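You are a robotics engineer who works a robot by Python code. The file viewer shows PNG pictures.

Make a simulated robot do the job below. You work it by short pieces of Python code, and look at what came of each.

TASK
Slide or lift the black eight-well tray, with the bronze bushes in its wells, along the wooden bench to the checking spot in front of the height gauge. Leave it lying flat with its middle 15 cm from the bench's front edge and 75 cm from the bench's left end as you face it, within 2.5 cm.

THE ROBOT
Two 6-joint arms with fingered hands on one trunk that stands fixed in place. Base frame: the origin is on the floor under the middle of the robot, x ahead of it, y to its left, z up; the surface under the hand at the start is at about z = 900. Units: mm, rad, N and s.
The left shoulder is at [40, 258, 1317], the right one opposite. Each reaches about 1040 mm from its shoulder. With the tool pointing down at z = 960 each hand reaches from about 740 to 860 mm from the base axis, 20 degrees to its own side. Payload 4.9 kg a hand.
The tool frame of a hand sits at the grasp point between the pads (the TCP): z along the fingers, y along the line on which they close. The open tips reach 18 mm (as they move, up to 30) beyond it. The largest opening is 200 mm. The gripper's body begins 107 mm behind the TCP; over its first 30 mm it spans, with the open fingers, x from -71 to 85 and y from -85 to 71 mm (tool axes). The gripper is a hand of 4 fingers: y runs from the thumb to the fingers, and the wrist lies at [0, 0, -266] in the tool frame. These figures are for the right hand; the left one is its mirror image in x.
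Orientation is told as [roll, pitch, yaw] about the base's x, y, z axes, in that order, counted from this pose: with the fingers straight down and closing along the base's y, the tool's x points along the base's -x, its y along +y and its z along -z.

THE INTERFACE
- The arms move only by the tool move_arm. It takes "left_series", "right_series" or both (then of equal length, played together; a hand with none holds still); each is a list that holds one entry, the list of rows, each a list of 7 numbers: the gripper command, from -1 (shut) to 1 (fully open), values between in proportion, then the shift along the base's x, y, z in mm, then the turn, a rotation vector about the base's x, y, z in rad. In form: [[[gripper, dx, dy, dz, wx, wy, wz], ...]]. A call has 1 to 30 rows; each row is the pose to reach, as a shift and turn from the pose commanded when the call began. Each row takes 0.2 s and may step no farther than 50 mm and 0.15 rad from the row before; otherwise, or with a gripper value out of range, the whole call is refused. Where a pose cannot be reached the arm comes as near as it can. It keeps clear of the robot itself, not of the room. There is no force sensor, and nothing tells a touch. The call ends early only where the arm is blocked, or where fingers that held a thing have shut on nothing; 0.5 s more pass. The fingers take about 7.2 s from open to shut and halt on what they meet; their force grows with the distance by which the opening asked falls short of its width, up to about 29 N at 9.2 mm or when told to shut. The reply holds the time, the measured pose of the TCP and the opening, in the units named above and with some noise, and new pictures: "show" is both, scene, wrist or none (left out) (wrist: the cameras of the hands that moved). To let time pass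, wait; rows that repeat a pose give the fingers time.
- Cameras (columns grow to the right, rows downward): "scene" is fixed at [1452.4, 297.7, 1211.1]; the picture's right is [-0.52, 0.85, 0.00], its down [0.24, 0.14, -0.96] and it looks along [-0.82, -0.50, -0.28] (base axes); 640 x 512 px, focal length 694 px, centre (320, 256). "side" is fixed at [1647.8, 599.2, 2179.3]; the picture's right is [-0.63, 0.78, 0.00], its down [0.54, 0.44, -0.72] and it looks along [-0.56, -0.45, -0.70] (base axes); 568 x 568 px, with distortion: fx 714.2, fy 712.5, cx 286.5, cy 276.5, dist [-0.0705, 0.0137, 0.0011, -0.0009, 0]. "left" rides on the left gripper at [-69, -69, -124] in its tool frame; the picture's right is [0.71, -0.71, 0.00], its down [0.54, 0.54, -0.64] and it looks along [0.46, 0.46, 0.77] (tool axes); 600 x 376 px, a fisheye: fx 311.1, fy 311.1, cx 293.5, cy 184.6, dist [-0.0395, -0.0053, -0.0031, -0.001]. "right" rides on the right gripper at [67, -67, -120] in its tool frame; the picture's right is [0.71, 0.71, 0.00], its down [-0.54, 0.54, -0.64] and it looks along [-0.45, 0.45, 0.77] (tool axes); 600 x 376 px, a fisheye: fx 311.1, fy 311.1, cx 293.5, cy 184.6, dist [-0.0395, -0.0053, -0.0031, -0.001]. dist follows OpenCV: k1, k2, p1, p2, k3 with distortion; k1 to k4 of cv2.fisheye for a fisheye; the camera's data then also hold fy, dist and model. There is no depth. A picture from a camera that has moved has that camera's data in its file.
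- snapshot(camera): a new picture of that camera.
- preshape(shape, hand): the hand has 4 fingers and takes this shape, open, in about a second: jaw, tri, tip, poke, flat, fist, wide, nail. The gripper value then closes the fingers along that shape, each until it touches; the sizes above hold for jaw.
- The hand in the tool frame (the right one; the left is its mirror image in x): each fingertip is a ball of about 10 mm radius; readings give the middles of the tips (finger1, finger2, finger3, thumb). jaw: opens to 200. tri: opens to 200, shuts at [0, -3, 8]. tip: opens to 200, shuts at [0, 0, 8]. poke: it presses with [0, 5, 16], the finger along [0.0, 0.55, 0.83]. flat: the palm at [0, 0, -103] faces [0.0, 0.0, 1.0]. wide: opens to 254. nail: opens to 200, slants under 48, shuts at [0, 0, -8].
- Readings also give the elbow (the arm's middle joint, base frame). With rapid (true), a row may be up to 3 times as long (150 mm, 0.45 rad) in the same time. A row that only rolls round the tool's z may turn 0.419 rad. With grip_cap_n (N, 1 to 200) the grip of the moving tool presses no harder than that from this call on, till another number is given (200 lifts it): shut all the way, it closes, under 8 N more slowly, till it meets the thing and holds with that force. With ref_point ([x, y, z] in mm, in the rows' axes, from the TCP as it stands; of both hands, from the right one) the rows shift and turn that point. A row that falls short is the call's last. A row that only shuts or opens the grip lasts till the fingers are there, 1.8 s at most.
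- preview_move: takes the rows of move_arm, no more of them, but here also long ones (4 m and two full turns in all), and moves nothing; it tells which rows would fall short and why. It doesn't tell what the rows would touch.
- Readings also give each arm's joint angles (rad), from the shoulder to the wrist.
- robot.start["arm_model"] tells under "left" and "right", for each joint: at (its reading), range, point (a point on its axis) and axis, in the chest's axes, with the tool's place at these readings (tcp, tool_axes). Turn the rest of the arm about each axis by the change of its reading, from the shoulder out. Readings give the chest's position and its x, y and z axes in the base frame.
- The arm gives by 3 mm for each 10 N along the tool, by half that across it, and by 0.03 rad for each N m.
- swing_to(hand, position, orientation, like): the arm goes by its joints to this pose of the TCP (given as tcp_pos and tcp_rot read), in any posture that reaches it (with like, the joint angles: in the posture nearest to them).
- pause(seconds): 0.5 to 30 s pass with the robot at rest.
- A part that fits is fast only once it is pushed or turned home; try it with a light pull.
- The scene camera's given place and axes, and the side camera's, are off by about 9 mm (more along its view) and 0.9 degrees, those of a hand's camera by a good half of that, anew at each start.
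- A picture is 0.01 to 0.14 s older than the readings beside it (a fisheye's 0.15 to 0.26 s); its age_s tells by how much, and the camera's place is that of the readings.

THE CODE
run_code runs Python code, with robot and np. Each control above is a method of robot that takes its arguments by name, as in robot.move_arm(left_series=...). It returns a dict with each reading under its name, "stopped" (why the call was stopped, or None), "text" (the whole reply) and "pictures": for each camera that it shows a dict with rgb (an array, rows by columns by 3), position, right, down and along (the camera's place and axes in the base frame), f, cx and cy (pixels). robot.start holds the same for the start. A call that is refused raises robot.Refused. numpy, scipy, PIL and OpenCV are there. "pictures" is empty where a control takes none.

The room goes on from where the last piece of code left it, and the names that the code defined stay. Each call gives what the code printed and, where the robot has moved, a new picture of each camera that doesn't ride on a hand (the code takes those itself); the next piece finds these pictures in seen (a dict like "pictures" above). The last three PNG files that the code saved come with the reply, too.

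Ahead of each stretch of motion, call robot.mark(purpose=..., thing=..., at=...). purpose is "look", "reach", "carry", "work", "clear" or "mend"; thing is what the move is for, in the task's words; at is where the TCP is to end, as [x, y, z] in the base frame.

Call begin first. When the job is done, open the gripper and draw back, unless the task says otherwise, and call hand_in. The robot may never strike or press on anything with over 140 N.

Request:
begin()

```text
The code runs in /workdir/runs/start0.
t: 0.0
left_tcp_pos: [735.9, -41.2, 1175.5]
left_tcp_rot: [-0.002, 0.001, -0.38]
left_grip_width: 199.9
left_shape: jaw
left_fingertips: [[-110.3, -0.4, 8.0], [0.2, 110.5, 8.4], [109.2, -0.3, 7.0], [-0.4, -109.4, 8.3]]
left_joint angles: [1.52, -0.41, 0.0, 0.405, 2.136, 2.501, -2.534]
left_elbow: [383.5, 107.1, 1329.7]
right_tcp_pos: [487.8, -554.3, 1111.1]
right_tcp_rot: [-0.001, -0.002, -0.379]
right_grip_width: 199.9
right_shape: jaw
right_fingertips: [[109.5, -0.2, 7.8], [-0.8, 108.3, 8.5], [-109.7, 0.6, 7.8], [-0.1, -110.0, 7.8]]
right_joint angles: [-0.178, 2.002, 0.0, 1.772, -1.642, 1.564, 1.679]
right_elbow: [98.2, -600.9, 1464.4]
chest position: [-0.1, -1.0, 1317.1]
chest axes: [[1.0, 0.0, 0.0], [0.0, 1.0, 0.0], [0.0, 0.0, 1.0]]
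at 0 s; pictures: scene, side
```

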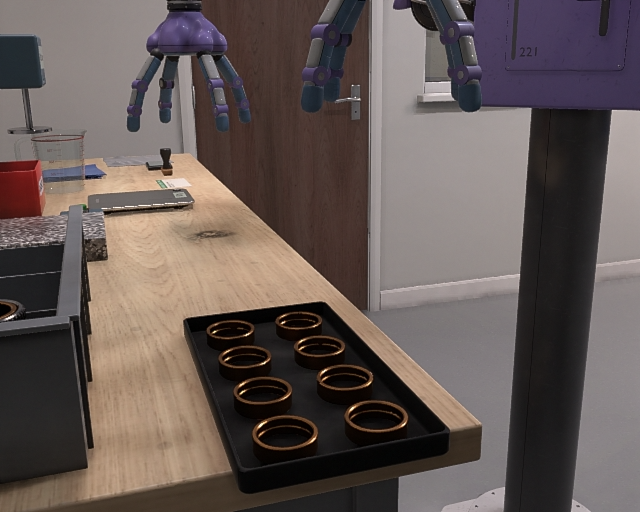

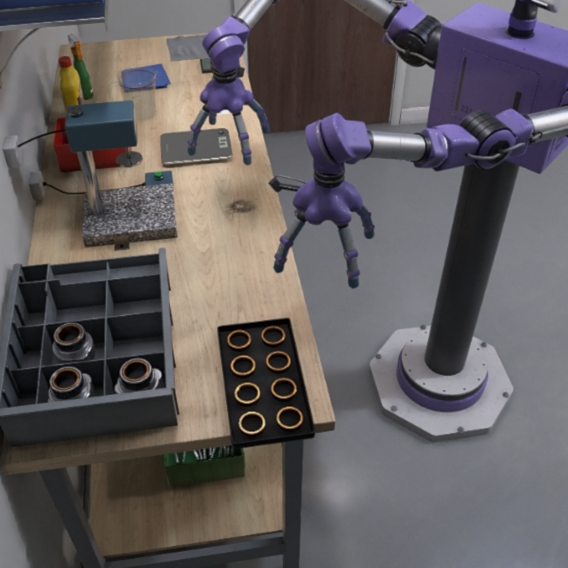

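```python
import cv2, json
from PIL import Image
print(robot.start.keys())
print(robot.start['arm_model'])
P={}
for c in ['scene','side','left','right']:
    r=robot.snapshot(camera=c)
    P[c]=r['pictures'][c]
    print(c,{k:v for k,v in P[c].items() if k!='rgb'})
def save(n,rgb,s=2,box=None):
    im=Image.fromarray(rgb)
    if box: im=im.crop(box)
    im.resize((int(im.width*s),int(im.height*s)),Image.BICUBIC).save(n)
save('side.png',P['side']['rgb'],2)
save('left.png',P['left']['rgb'],2)
save('right.png',P['right']['rgb'],2)
```

```text
dict_keys(['stopped', 'text', 't', 'left_tcp_pos', 'left_tcp_rot', 'left_grip_width', 'left_shape', 'left_fingertips', 'left_joint angles', 'left_elbow', 'right_tcp_pos', 'right_tcp_rot', 'right_grip_width', 'right_shape', 'right_fingertips', 'right_joint angles', 'right_elbow', 'chest position', 'chest axes', 'pictures', 'arm_model'])
{'left': {'at': [1.51948, -0.40998, 0.0, 0.40509, 2.13593, 2.50071, -2.53422], 'range': [[-1.15192, 2.96706], [-0.40143, 2.56563], [0.0, 0.0], [0.03491, 2.51327], [-2.86234, 2.86234], [-2.86234, 2.86234], [-3.00197, 3.00197]], 'point': [[40.0, 181.6, 0.0], [40.0, 258.1, 0.0], [142.5, 213.5, -5.3], [383.5, 109.4, 15.1], [503.5, 57.6, 29.1], [736.7, -41.5, 123.8], [736.7, -41.5, 68.8]], 'axis': [[0.0, -1.0, 0.0], [0.0514, 0.0, 0.9987], [0.0, 0.0, 0.0], [-0.398, -0.9171, 0.0205], [-0.862, 0.3663, -0.3503], [-0.4761, 0.7234, 0.5001], [0.001, 0.0007, 1.0]], 'slides': [False, False, False, False, False, False, False], 'tcp': [736.4, -41.7, -141.9], 'tool_axes': [[-0.9285, 0.3714, 0.0006], [0.3714, 0.9285, -0.0011], [-0.001, -0.0007, -1.0]]}, 'right': {'at': [-0.17767, 2.00137, 0.0, 1.77221, -1.64218, 1.56382, 1.6797], 'range': [[-1.15192, 2.96706], [-0.40143, 2.56563], [0.0, 0.0], [0.03491, 2.51327], [-2.86234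, 2.86234], [-2.86234, 2.86234], [-3.00197, 3.00197]], 'point': [[40.0, -181.7, 0.0], [40.0, -258.1, 0.0], [48.3, -359.9, 46.0], [99.8, -597.2, 147.5], [229.5, -603.3, 127.0], [486.4, -554.1, 57.9], [486.4, -554.1, 2.9]], 'axis': [[0.0, -1.0, 0.0], [-0.9843, 0.0, 0.1768], [0.0, 0.0, 0.0], [0.1606, 0.4173, 0.8944], [0.9496, 0.1817, -0.2553], [0.2326, 0.8341, -0.5001], [0.0001, 0.0001, -1.0]], 'slides': [False, False, False, False, False, False, False], 'tcp': [486.4, -554.1, -207.8], 'tool_axes': [[-0.9284, 0.3716, 0.0], [0.3716, 0.9284, 0.0001], [0.0001, 0.0001, -1.0]]}}
scene {'position': array([1452.4,  297.7, 1211.1]), 'right': array([-0.5209,  0.8536,  0.    ]), 'down': array([ 0.2374,  0.1449, -0.9605]), 'along': array([-0.8199, -0.5004, -0.2782]), 'f': 693.9, 'cx': 320.0, 'cy': 256.0, 'age_s': 0.074}
side {'position': array([1647.8,  599.2, 2179.3]), 'right': array([-0.6293,  0.7771,  0.    ]), 'down': array([ 0.5427,  0.4395, -0.7158]), 'along': array([-0.5563, -0.4505, -0.6983]), 'f': 714.2, 'cx': 286.5, 'cy': 276.5, 'fy': 712.5, 'dist': array([-0.0705,  0.0137,  0.0011, -0.0009,  0.    ]), 'model': 'radial', 'age_s': 0.098}
left {'position': array([ 775. , -130.9, 1301.1]), 'right': array([-0.9185, -0.3955,  0.002 ]), 'down': array([-0.302 ,  0.7046,  0.6421]), 'along': array([-0.2553,  0.5892, -0.7666]), 'f': 311.1, 'cx': 293.5, 'cy': 184.6, 'fy': 311.1, 'dist': array([-0.0395, -0.0053, -0.0031, -0.001 ]), 'model': 'fisheye', 'age_s': 0.176}
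right {'position': array([ 398.4, -592.4, 1228.3]), 'right': array([-0.3952,  0.9186, -0.0012]), 'down': array([0.7029, 0.3032, 0.6434]), 'along': array([ 0.5914,  0.2535, -0.7656]), 'f': 311.1, 'cx': 293.5, 'cy': 184.6, 'fy': 311.1, 'dist': array([-0.0395, -0.0053, -0.0031, -0.001 ]), 'model': 'fisheye', 'age_s': 0.211}
at 0 s; pictures: side.png, left.png, right.png
```

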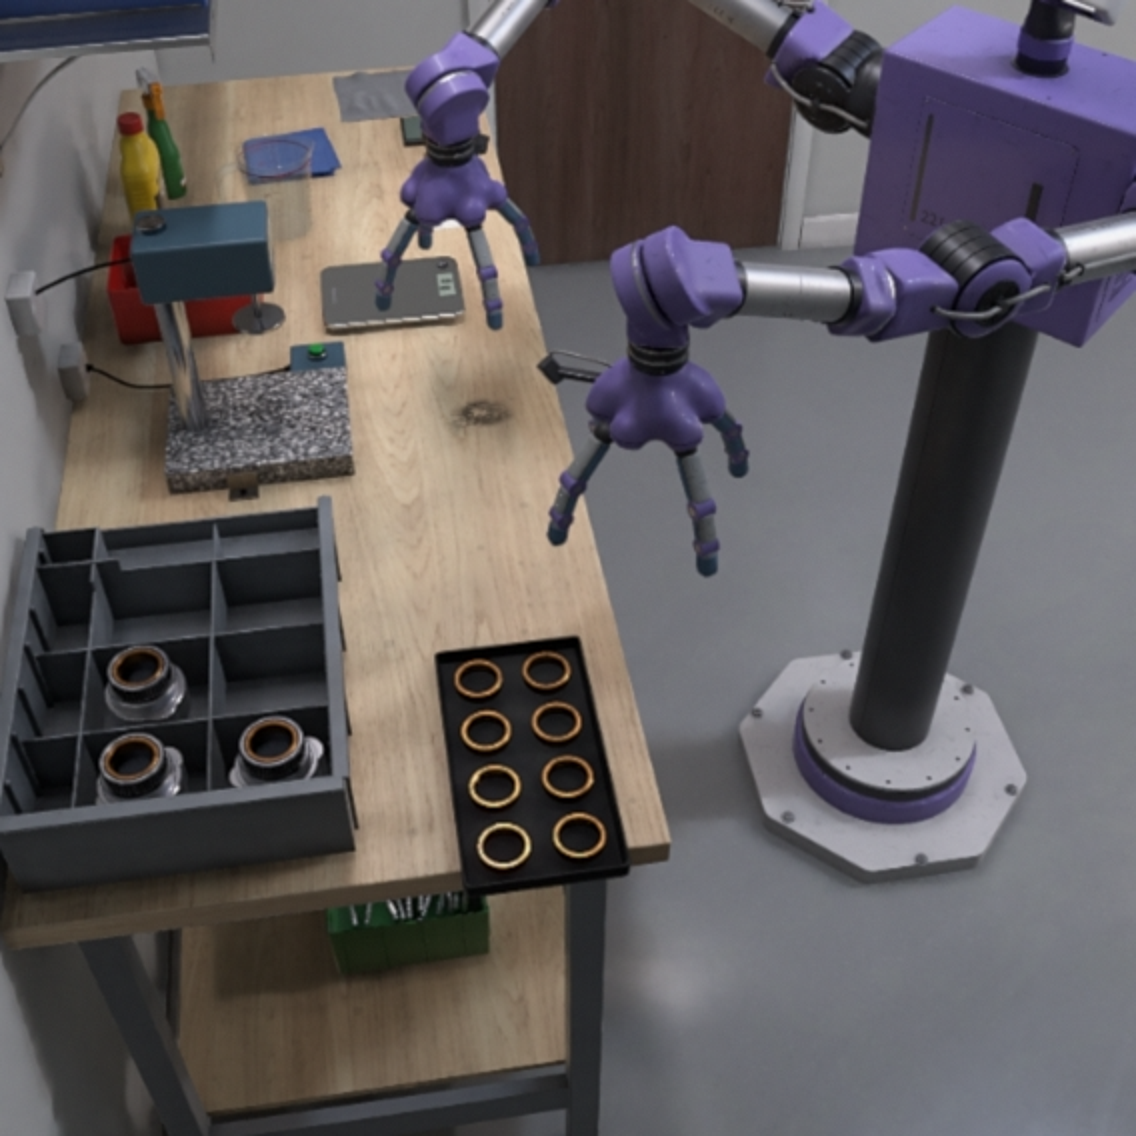

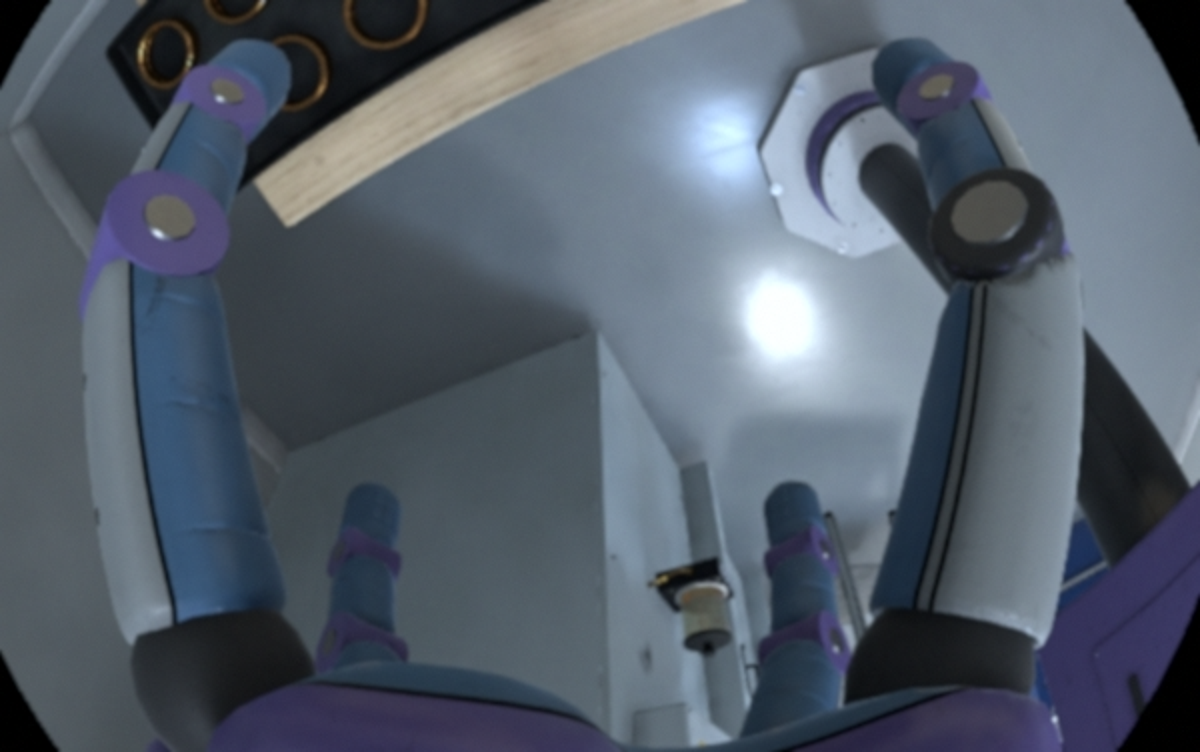

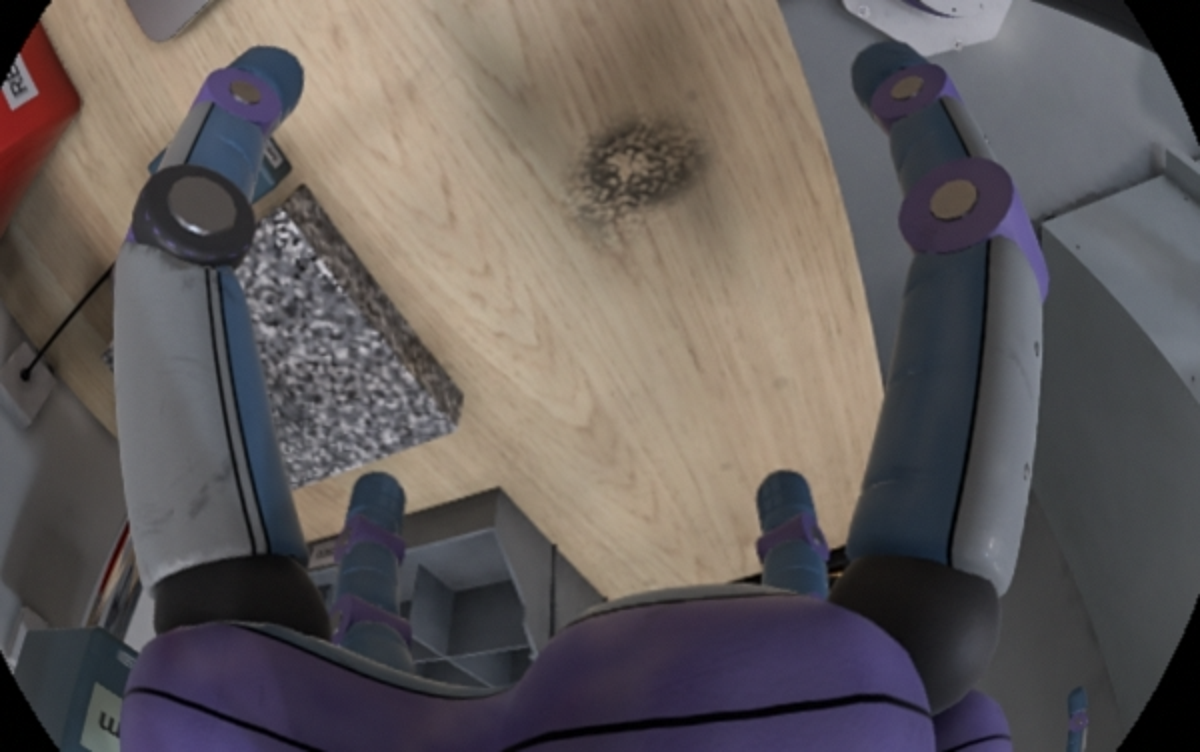

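```python
def ray(p,uv):
    uv=np.array(uv,float).reshape(-1,1,2)
    K=np.array([[p['f'],0,p['cx']],[0,p.get('fy',p['f']),p['cy']],[0,0,1]])
    m=p.get('model')
    if m=='fisheye': n=cv2.fisheye.undistortPoints(uv,K,np.array(p['dist'],float))
    elif m: n=cv2.undistortPoints(uv,K,np.array(p['dist'],float))
    else: n=cv2.undistortPoints(uv,K,None)
    n=n.reshape(-1,2)
    d=n[:,:1]*p['right']+n[:,1:]*p['down']+p['along']
    return d/np.linalg.norm(d,axis=1,keepdims=True)
def onz(p,uv,z):
    d=ray(p,uv);t=(z-p['position'][2])/d[:,2]
    return p['position']+d*t[:,None]
def proj(p,X):
    X=np.array(X,float).reshape(-1,3)-p['position']
    c=np.stack([X@p['right'],X@p['down'],X@p['along']],1)
    K=np.array([[p['f'],0,p['cx']],[0,p.get('fy',p['f']),p['cy']],[0,0,1]])
    m=p.get('model')
    if m=='fisheye':
        r=np.hypot(c[:,0],c[:,1]);th=np.arctan2(r,c[:,2]);k=p['dist']
        td=th*(1+k[0]*th**2+k[1]*th**4+k[2]*th**6+k[3]*th**8)
        return np.stack([K[0,0]*td*c[:,0]/r+K[0,2],K[1,1]*td*c[:,1]/r+K[1,2]],1)
    o,_=cv2.projectPoints(c.reshape(-1,1,3),np.zeros(3),np.zeros(3),K,np.array(p['dist'],float) if m else None)
    return o.reshape(-1,2)
def tri(obs):
    A=np.zeros((3,3));b=np.zeros(3)
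    for p,uv in obs:
        d=ray(p,uv)[0];M=np.eye(3)-np.outer(d,d);A+=M;b+=M@p['position']
    X=np.linalg.solve(A,b)
    return X,[np.round(proj(p,X)[0]-uv,1) for p,uv in obs]
def avg(c,n=8):
    ps=[robot.snapshot(camera=c)['pictures'][c] for i in range(n)]
    p=dict(ps[0]);p['rgb']=np.mean([q['rgb'].astype(float) for q in ps],0).astype(np.uint8)
    for k in ['position','right','down','along']: p[k]=np.mean([q[k] for q in ps],0)
    return p
for c in P: P[c]=avg(c)
def gam(rgb,g=0.6): return (255*(rgb/255.)**g).astype(np.uint8)
save('a.png',gam(P['scene']['rgb']),4,(170,280,490,512))
save('b.png',gam(P['side']['rgb']),7,(195,305,345,455))
save('c.png',gam(P['left']['rgb']),4,(30,0,330,150))
```

```text
at 0 s; pictures: a.png, b.png, c.png
```

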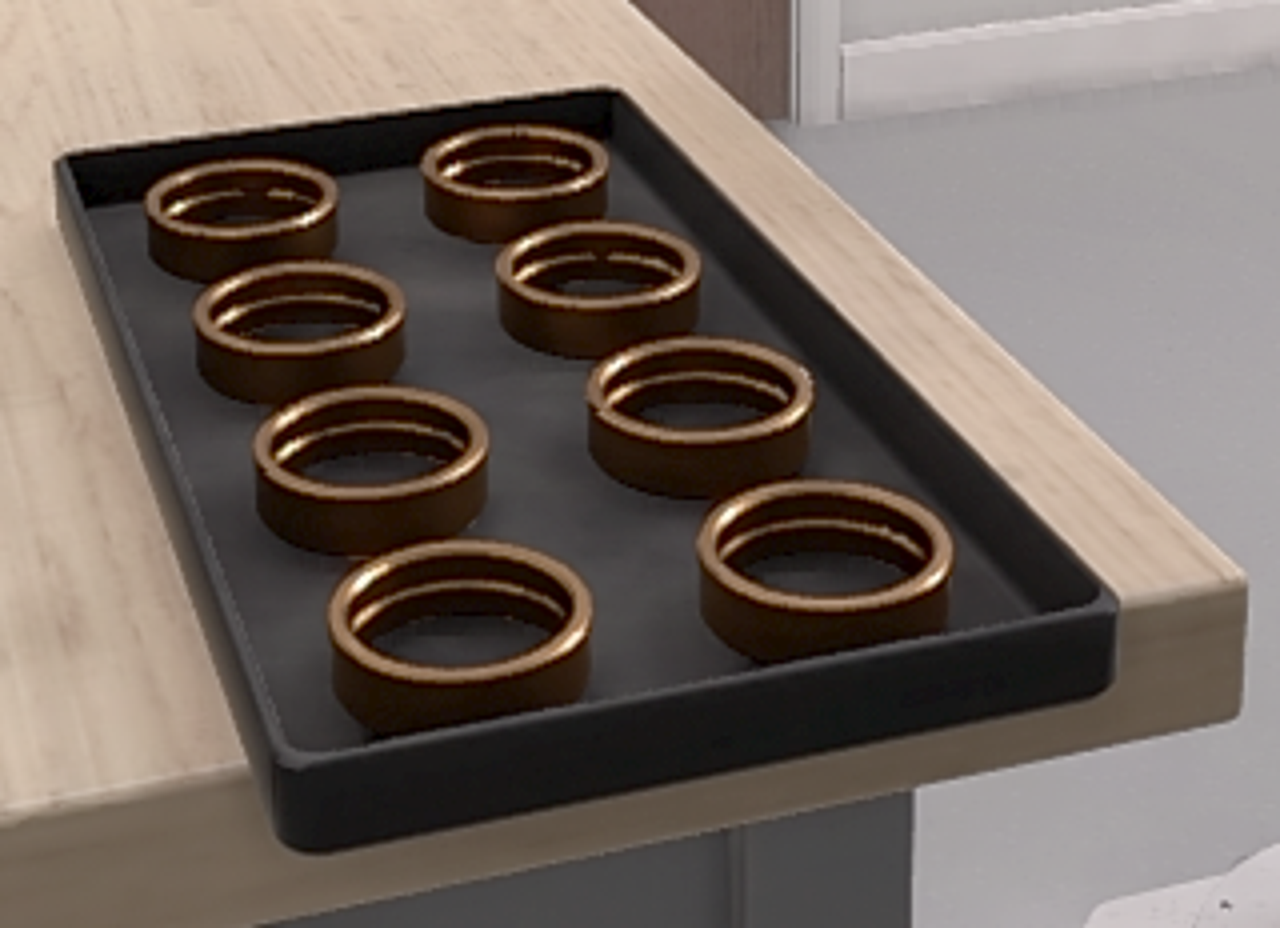

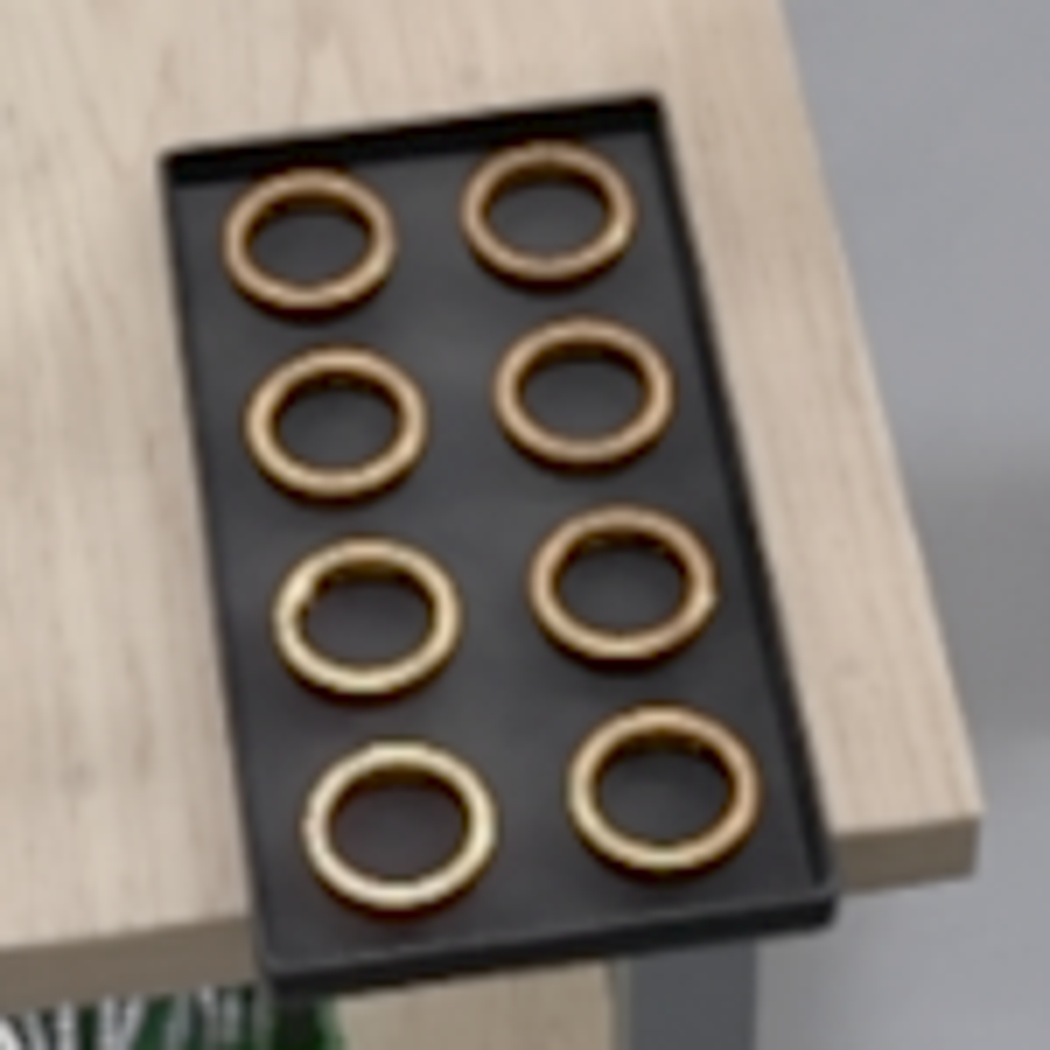

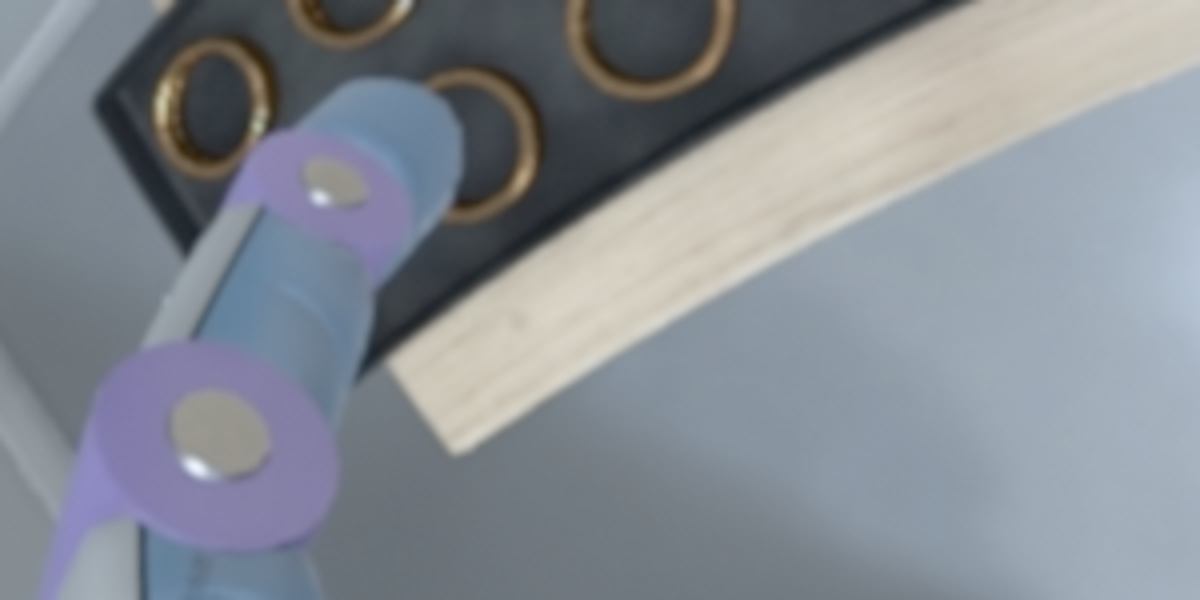

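```python
from scipy.spatial.transform import Rotation as Rot
R0=np.diag([-1.,1,-1])
def Rtool(rpy): return Rot.from_euler('xyz',rpy).as_matrix()@R0
def tips(r,h): return np.array(r[h+'_tcp_pos'])+np.array(r[h+'_fingertips'])@Rtool(r[h+'_tcp_rot']).T
sc=lambda U,V:(170+U/4,280+V/4)
sd=lambda U,V:(195+U/7,305+V/7)
lf=lambda U,V:(30+U/4,V/4)
F={'corner':{'scene':sc(1247,579),'side':sd(982,814),'left':lf(457,457)},
't_fr':{'scene':sc(617,86),'side':sd(659,93)},
't_br':{'scene':sc(54,157),'side':sd(160,155)},
't_bl':{'scene':sc(280,768),'side':sd(265,978),'left':lf(94,103)},
't_fl':{'scene':sc(1120,606),'side':sd(838,893)},
'b1':{'scene':sc(242,198),'side':sd(309,239)},
'b2':{'scene':sc(515,162),'side':sd(548,211)},
'b3':{'scene':sc(299,308),'side':sd(337,421)},
'b4':{'scene':sc(598,265),'side':sd(583,391)},
'b5':{'scene':sc(371,443),'side':sd(367,615)},
'b6':{'scene':sc(700,390),'side':sd(623,582),'left':lf(652,15)},
'b7':{'scene':sc(460,612),'side':sd(400,826),'left':lf(213,107)},
'b8':{'scene':sc(825,546),'side':sd(663,787),'left':lf(466,145)},
}
for k,o in F.items():
    X,e=tri([(P[c],np.array(uv)) for c,uv in o.items()]);print(k,X.round(1),e)
for c in ['scene','side']:
    im=cv2.resize(P[c]['rgb'],None,fx=4,fy=4,interpolation=cv2.INTER_CUBIC)
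    for h in ['left','right']:
        uv=proj(P[c],tips(robot.start,h));print(c,h,uv.round(1))
        for u in uv: cv2.circle(im,(int(u[0]*4),int(u[1]*4)),3,(255,255,0),-1)
    if c=='scene': Image.fromarray(im[200:600,400:2000]).save('a.png')
    else: Image.fromarray(im[400:1200,680:1560]).save('b.png')
save('c.png',P['scene']['rgb'],4,(0,120,330,330))
```

```text
corner [910.2 135.  900.7] [array([ 1. , -3.5]), array([-0.1,  1.3]), array([ 0.5, -1.1])]
t_fr [ 747.5 -124.1  913.3] [array([1.4, 0.3]), array([-0.8, -0.3])]
t_br [ 874.1 -241.9  908. ] [array([3. , 0.1]), array([-1.5, -0.1])]
t_bl [1100.2   15.5  920.6] [array([ 1.9, -6.1]), array([-0. ,  2.2]), array([ 0.7, -1.5])]
t_fl [965.  123.4 915.1] [array([-1.9, -0.8]), array([0.6, 0.4])]
b1 [ 868.3 -177.4  906.5] [array([1.8, 0.2]), array([-0.9, -0.1])]
b2 [ 809.9 -121.6  909.3] [array([1.6, 0.3]), array([-0.8, -0.2])]
b3 [ 920.  -118.3  906. ] [array([1.3, 0.2]), array([-0.6, -0.1])]
b4 [861.9 -62.3 909.3] [array([0.8, 0.2]), array([-0.4, -0.1])]
b5 [971.2 -59.3 905.1] [array([0.3, 0.1]), array([-0.1, -0.1])]
b6 [883.4 -30.2 877.4] [array([-9.2, 10.8]), array([-1.1, -5.8]), array([-2.1,  9.8])]
b7 [1035.1   10.4  918.8] [array([ 0.8, -5.6]), array([-0.2,  2.2]), array([ 1.1, -1.1])]
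b8 [939.5  33.9 878.6] [array([-11.1,  11. ]), array([-0.3, -4.7]), array([-1.1,  8.6])]
scene left [[315.5  99.8]
 [472.4 101.7]
 [462.7  92. ]
 [334.7  92.1]]
scene right [[247.3 114.6]
 [224.3 122.5]
 [136.9 120.7]
 [168.4 113.5]]
side left [[276.6 269.4]
 [351.4 284.3]
 [365.8 234.8]
 [296.7 222.7]]
side right [[260.6 129.9]
 [242.5 161.4]
 [187.2 152.3]
 [207.5 121.7]]
at 0 s; pictures: a.png, b.png, c.png
```

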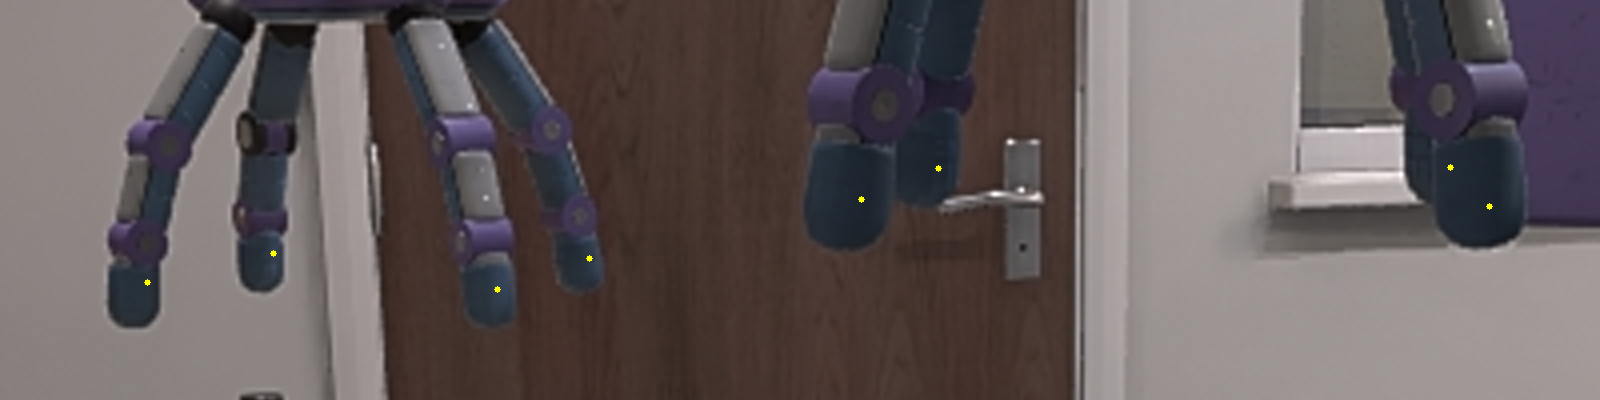

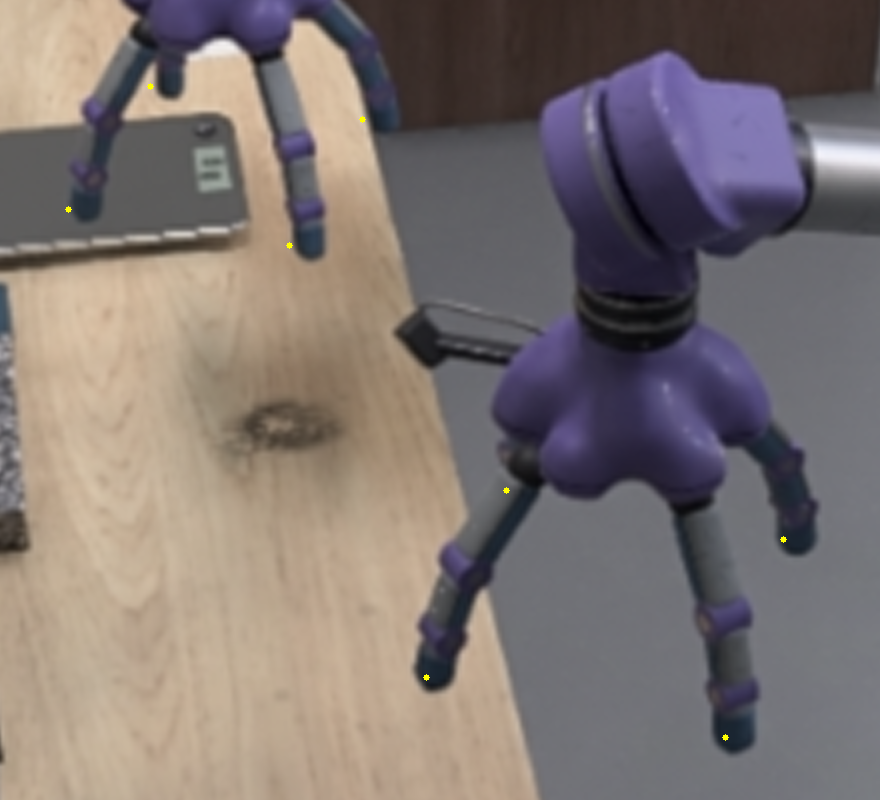

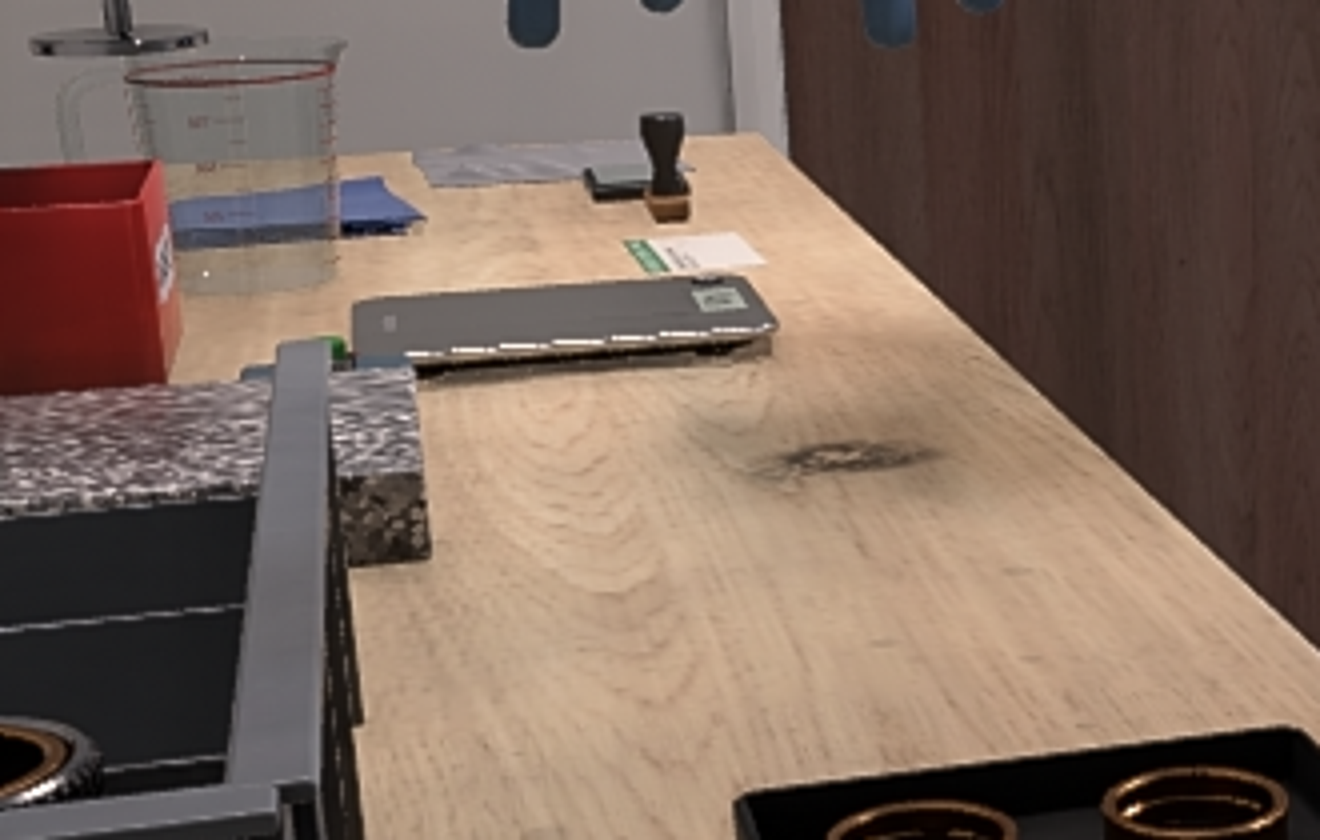

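```python
save('a.png',gam(P['right']['rgb'],.8),4,(100,0,460,320))
save('b.png',gam(P['side']['rgb'],.8),6,(70,120,310,330))
save('c.png',gam(P['scene']['rgb'],.7),4,(0,190,240,512))
```

```text
at 0 s; pictures: a.png, b.png, c.png
```

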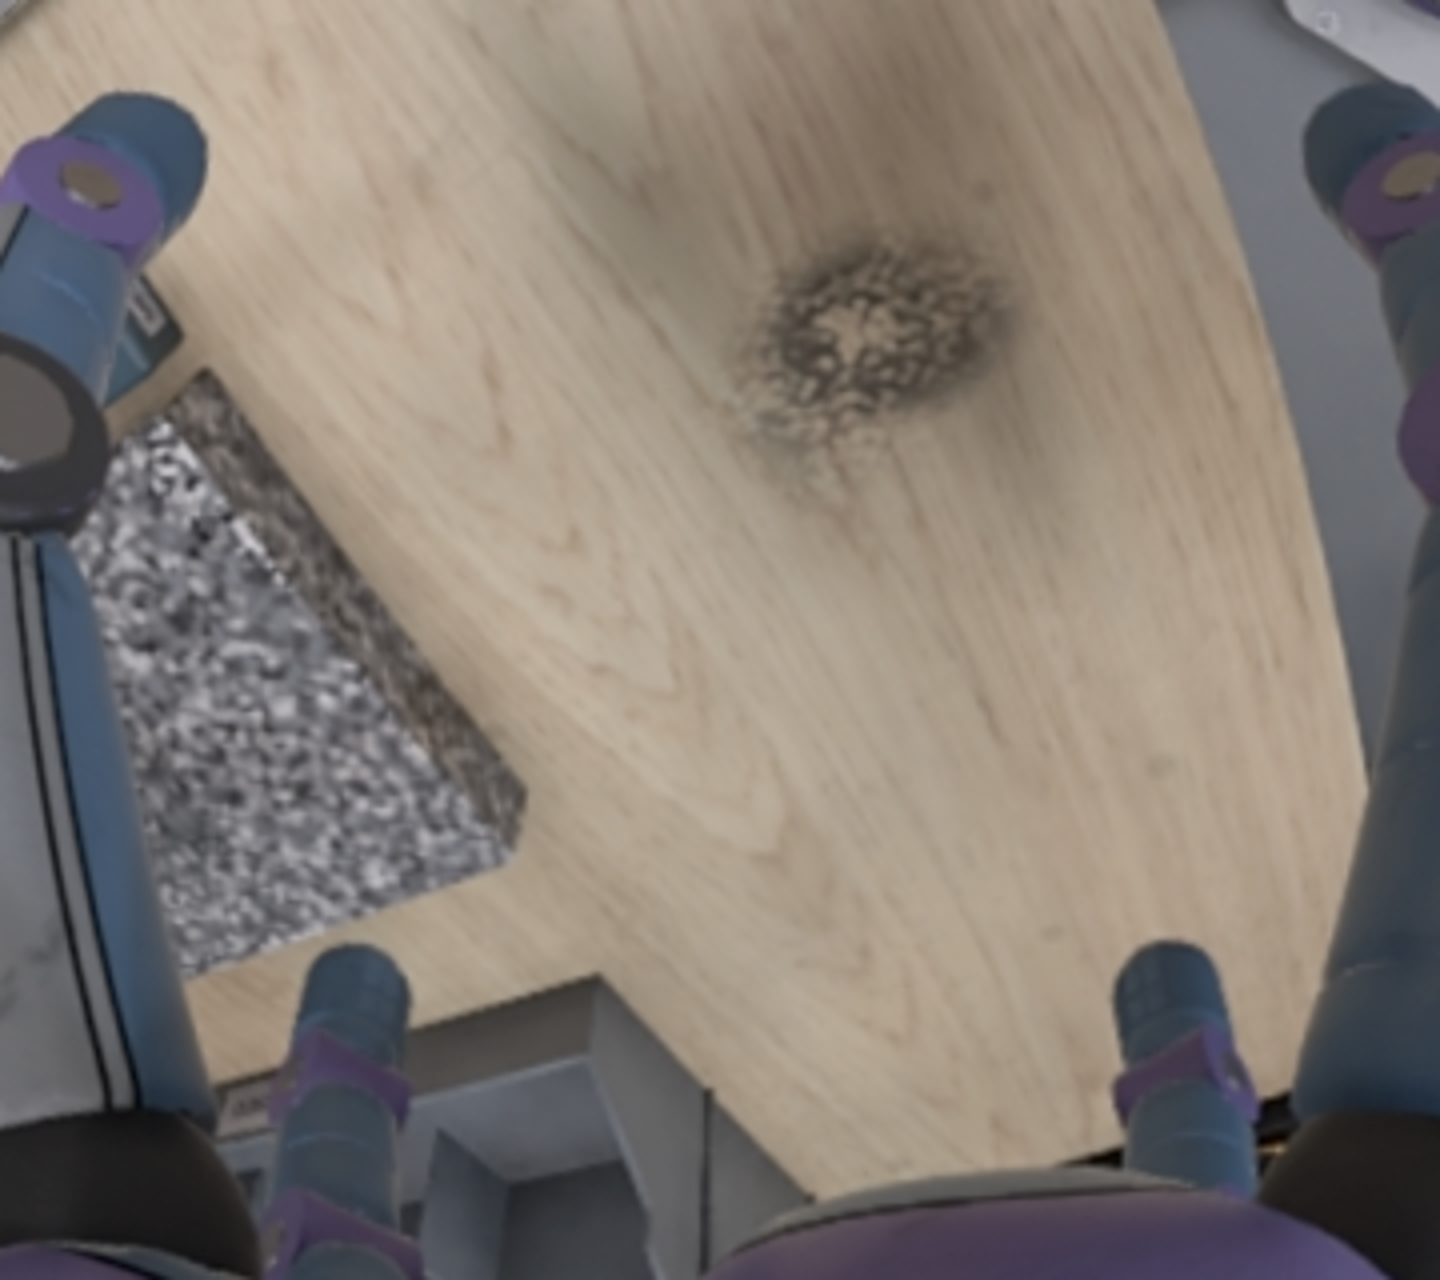

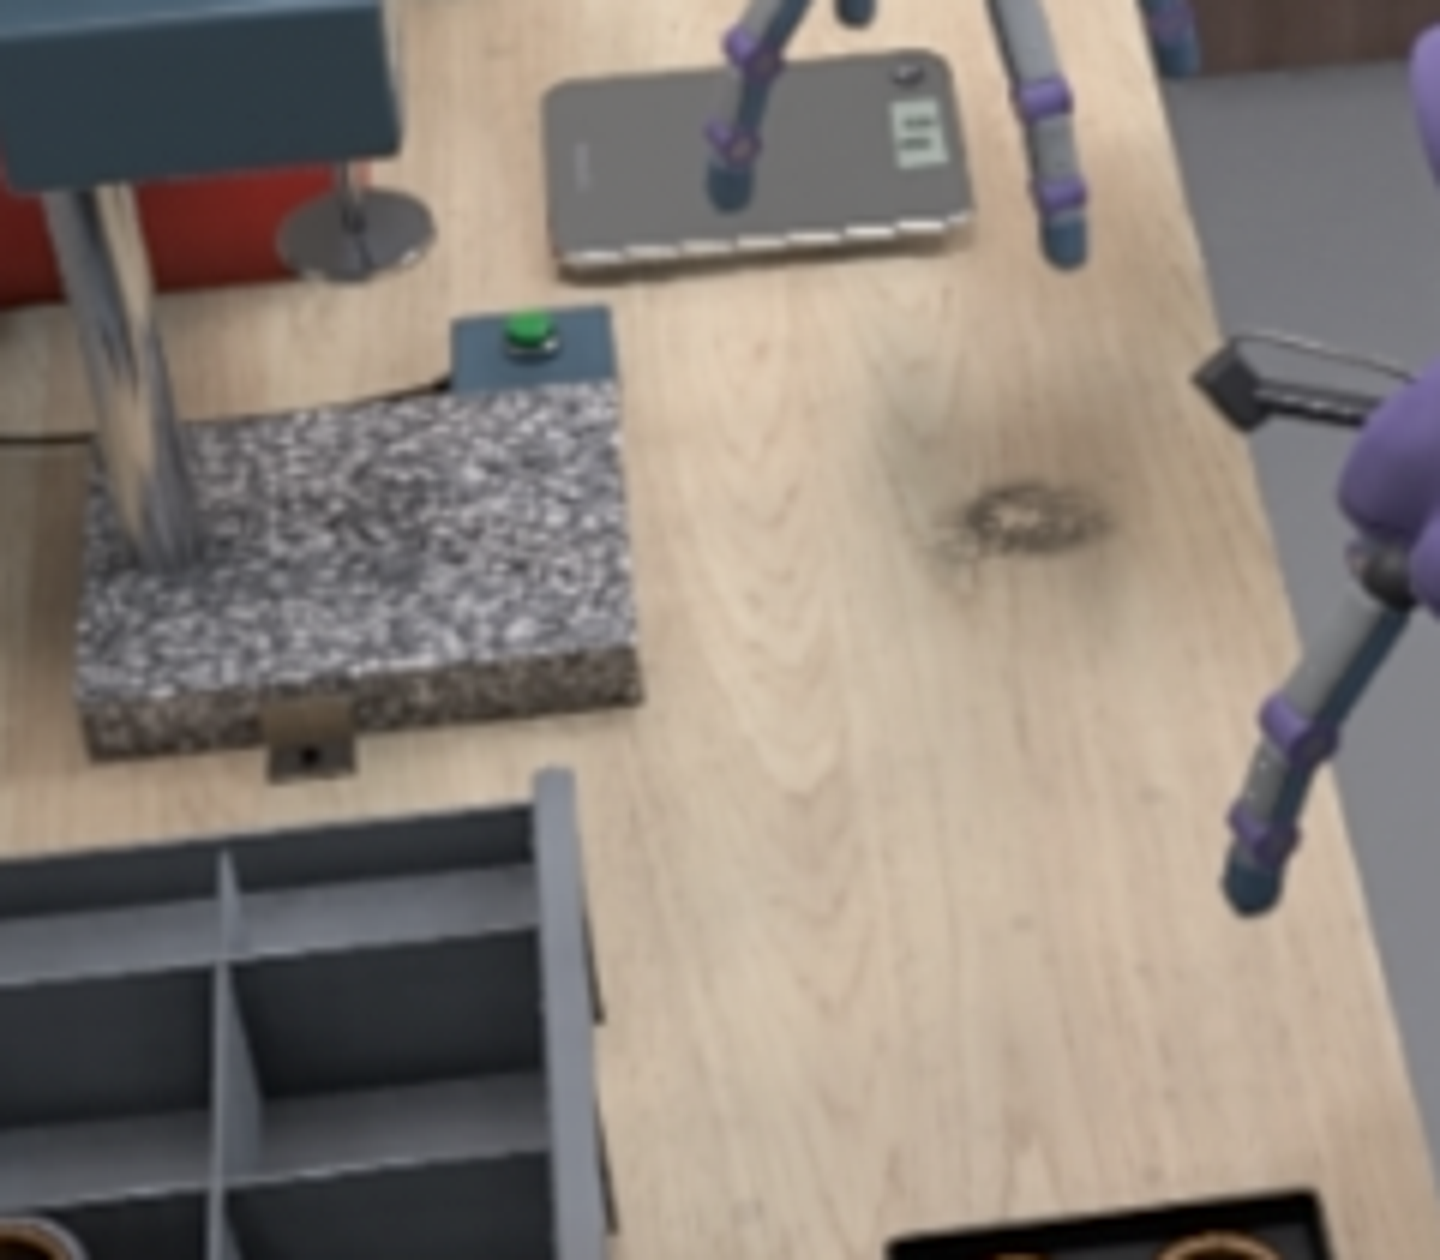

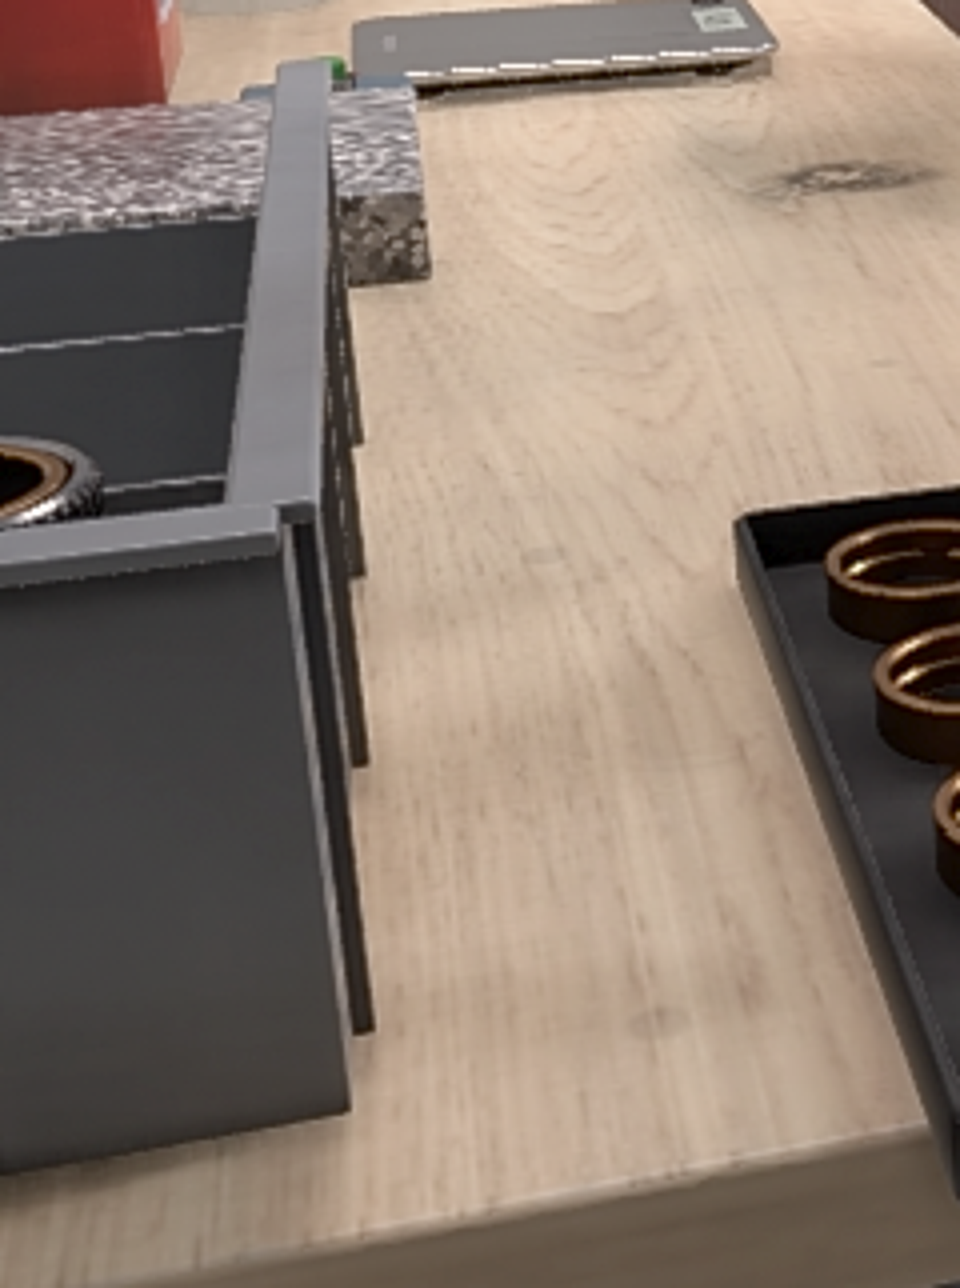

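```python
from scipy.optimize import least_squares
del F['b8']['left']; F['b6']['left']=lf(466,145); F['b4']['left']=lf(652,15)
rt=lambda U,V:(100+U/4,V/4); sd2=lambda U,V:(70+U/6,120+V/6); sc2=lambda U,V:(U/4,190+V/4); sc3=lambda U,V:(U/4,120+V/4)
F['g_fl_b']={'right':rt(528,793),'side':sd2(642,703),'scene':sc2(431,277)}
F['g_fl_t']={'right':rt(514,860),'side':sd2(638,645),'scene':sc2(423,192)}
F['g_fr_t']={'right':rt(163,415),'side':sd2(617,380),'scene':sc2(413,87)}
F['knot']={'right':rt(850,330),'side':sd2(1020,518),'scene':sc2(842,176)}
F['spot']={'right':rt(1160,767),'side':sd2(1152,796),'scene':sc3(1012,571)}
F['spot2']={'right':rt(1053,932),'side':sd2(1022,920),'scene':sc3(882,641)}
F['disp']={'side':sd2(918,133),'scene':sc2(718,19)}
F['crate_fr']={'side':sd2(571,768),'scene':sc2(329,60)}
onb=['corner','g_fl_b','knot','spot','spot2']
TIP=[]
tl,tr=tips(robot.start,'left'),tips(robot.start,'right')
a=lambda U,V:((400+U)/4,(200+V)/4); b=lambda U,V:((680+U)/4,(400+V)/4)
for X,uv in [(tl[0],a(847,207)),(tl[1],a(1480,204)),(tl[3],a(926,175)),(tr[0],a(580,271)),(tr[1],a(490,303)),(tr[2],a(133,303)),(tr[3],a(261,270))]: TIP.append(('scene',X,uv))
for X,uv in [(tl[0],b(434,671)),(tl[1],b(734,732)),(tl[2],b(797,536)),(tr[0],b(383,117)),(tr[1],b(310,245)),(tr[2],b(86,206)),(tr[3],b(171,85))]: TIP.append(('side',X,uv))
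FE=[('scene',sc(630,0)),('scene',sc(1000,347)),('scene',sc3(760,133)),('scene',sc3(1320,650)),('side',sd(780,0)),('side',sd2(1142,30)),('side',sd2(1295,620)),('right',rt(1155,0)),('right',rt(1366,780)),('right',rt(1292,420)),('left',lf(1200,62)),('left',lf(800,250))]
LE=[('scene',sc2(0,1290)),('scene',sc2(920,1122)),('side',sd(0,948)),('side',sd(250,915)),('side',sd(840,833)),('left',lf(386,360))]
cams=['scene','side','left','right'];keys=list(F)
def adj(p,x):
    q=dict(p);R=Rot.from_rotvec(x[3:6]).as_matrix()
    q['position']=p['position']+x[:3]
    for k in ['right','down','along']: q[k]=R@p[k]
    return q
def res(x):
    C={c:adj(P[c],x[6*i:6*i+6]) for i,c in enumerate(cams)}
    zb,th,hb,hr=x[24:28];X=dict(zip(keys,x[28:].reshape(-1,3)));r=[]
    for i,c in enumerate(cams):
        s=1 if i<2 else .6
        r+=list(x[6*i:6*i+3]/(6*s))+list(x[6*i+3:6*i+6]/(.01*s))
    for k in keys:
        for c,uv in F[k].items(): r+=list((proj(C[c],X[k])[0]-uv)/(1.2 if k[:2]=='t_' else .6))
        if k in onb: r.append((X[k][2]-zb)/.5)
        if k[0]=='b': r.append((X[k][2]-zb-hb)/.5)
        if k[:2]=='t_': r.append((X[k][2]-zb-hr)/.5)
    for c,Xt,uv in TIP: r+=list((proj(C[c],Xt)[0]-uv)/.8)
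    u=np.array([np.cos(th),np.sin(th),0]);v=np.array([-u[1],u[0],0])
    for L,d in [(FE,u),(LE,v)]:
        for c,uv in L:
            n=np.cross(X['corner']-C[c]['position'],d);n/=np.linalg.norm(n)
            r.append(ray(C[c],uv)[0]@n*C[c]['f']/.8)
    r.append((zb-900)/5)
    return np.array(r)
x0=np.r_[np.zeros(24),900,-2.3,20,20,np.concatenate([tri([(P[c],np.array(uv)) for c,uv in F[k].items()])[0] for k in keys])]
S=least_squares(res,x0,x_scale='jac',loss='soft_l1');x=S.x
np.set_printoptions(suppress=True,precision=3,linewidth=150)
print(S.cost,len(S.fun),np.abs(S.fun).max());print(x[:24].reshape(4,6));print(x[24:28])
print('sd',np.sqrt(np.diag(np.linalg.inv(S.jac.T@S.jac)))[24:31])
CX={c:x[6*i:6*i+6] for i,c in enumerate(cams)};C={c:adj(P[c],CX[c]) for c in cams}
X=dict(zip(keys,x[28:].reshape(-1,3)));zb,th=x[24:26]
U=np.array([np.cos(th),np.sin(th),0]);V=np.array([-U[1],U[0],0]);O=X['corner'].copy();O[2]=zb
B=np.array([U,V,[0,0,1]])
tob=lambda p:(np.array(p)-O)@B.T
frb=lambda q:np.array(q,float)@B+O
for k in keys: print(k,X[k].round(1),tob(X[k]).round(1))
print('goal',frb([750,150,0]),'hands',tob(robot.start['left_tcp_pos']),tob(robot.start['right_tcp_pos']),'shoulders',tob([40,258,1317]),tob([40,-258,1317]))
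```

```text
23.49032224493483 194 3.635555444953111
[[-5.711 -1.095 -0.361 -0.01  -0.003 -0.002]
 [ 2.468 10.072 -5.907  0.     0.006  0.014]
 [-0.737 -0.742 -1.844 -0.002 -0.001 -0.   ]
 [-9.209  1.044 13.088  0.002  0.004 -0.002]]
[900.772  -2.287  18.236  20.504]
sd [1.254 0.002 0.782 1.342 1.943 1.211 1.269]
corner [910.2 133.5 900.6] [ 0.   0.  -0.1]
t_fr [ 757.2 -119.2  921.3] [291.1  50.5  20.5]
t_br [ 888.3 -229.9  921.3] [288.6 222.   20.5]
t_bl [1100.5   15.2  921.2] [-35.6 221.2  20.4]
t_fl [970.5 126.  921.3] [-33.9  50.4  20.5]
b1 [ 881.7 -166.9  919. ] [245.4 175.6  18.2]
b2 [ 821.2 -115.   919.1] [245.9  96.   18.3]
b3 [ 933.  -107.9  919. ] [167.2 175.7  18.2]
b4 [873.1 -55.5 919.2] [167.   96.1  18.5]
b5 [984.  -48.7 918.9] [ 89.  175.3  18.2]
b6 [923.6   3.3 919.1] [89.5 95.6 18.4]
b7 [1035.2   10.2  918.8] [ 11.  175.2  18. ]
b8 [974.3  62.  919. ] [11.8 95.3 18.2]
g_fl_b [ 710.1 -553.6  901.2] [649.7 300.    0.4]
g_fl_t [ 709.8 -553.3  937.3] [649.7 299.6  36.5]
g_fr_t [ 579.2 -702.   938.6] [847.6 298.7  37.8]
knot [ 499.6 -518.3  900.8] [761.3 118.    0.1]
spot [ 606.8 -339.1  900.6] [555.7  81.2  -0.1]
spot2 [ 702.8 -327.7  900.7] [484.1 146.2  -0.1]
disp [ 311.7 -760.1  920.2] [1067.   135.    19.4]
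crate_fr [ 848.7 -431.7 1028.3] [466.8 324.6 127.5]
goal [ 531.1   -530.777  900.772] hands [246.212 -16.811 274.728] [796.167 132.77  210.328] shoulders [ 477.217 -738.222  416.228] [ 866.524 -399.553  416.228]
at 0 s; pictures: none, as the robot has not moved
```

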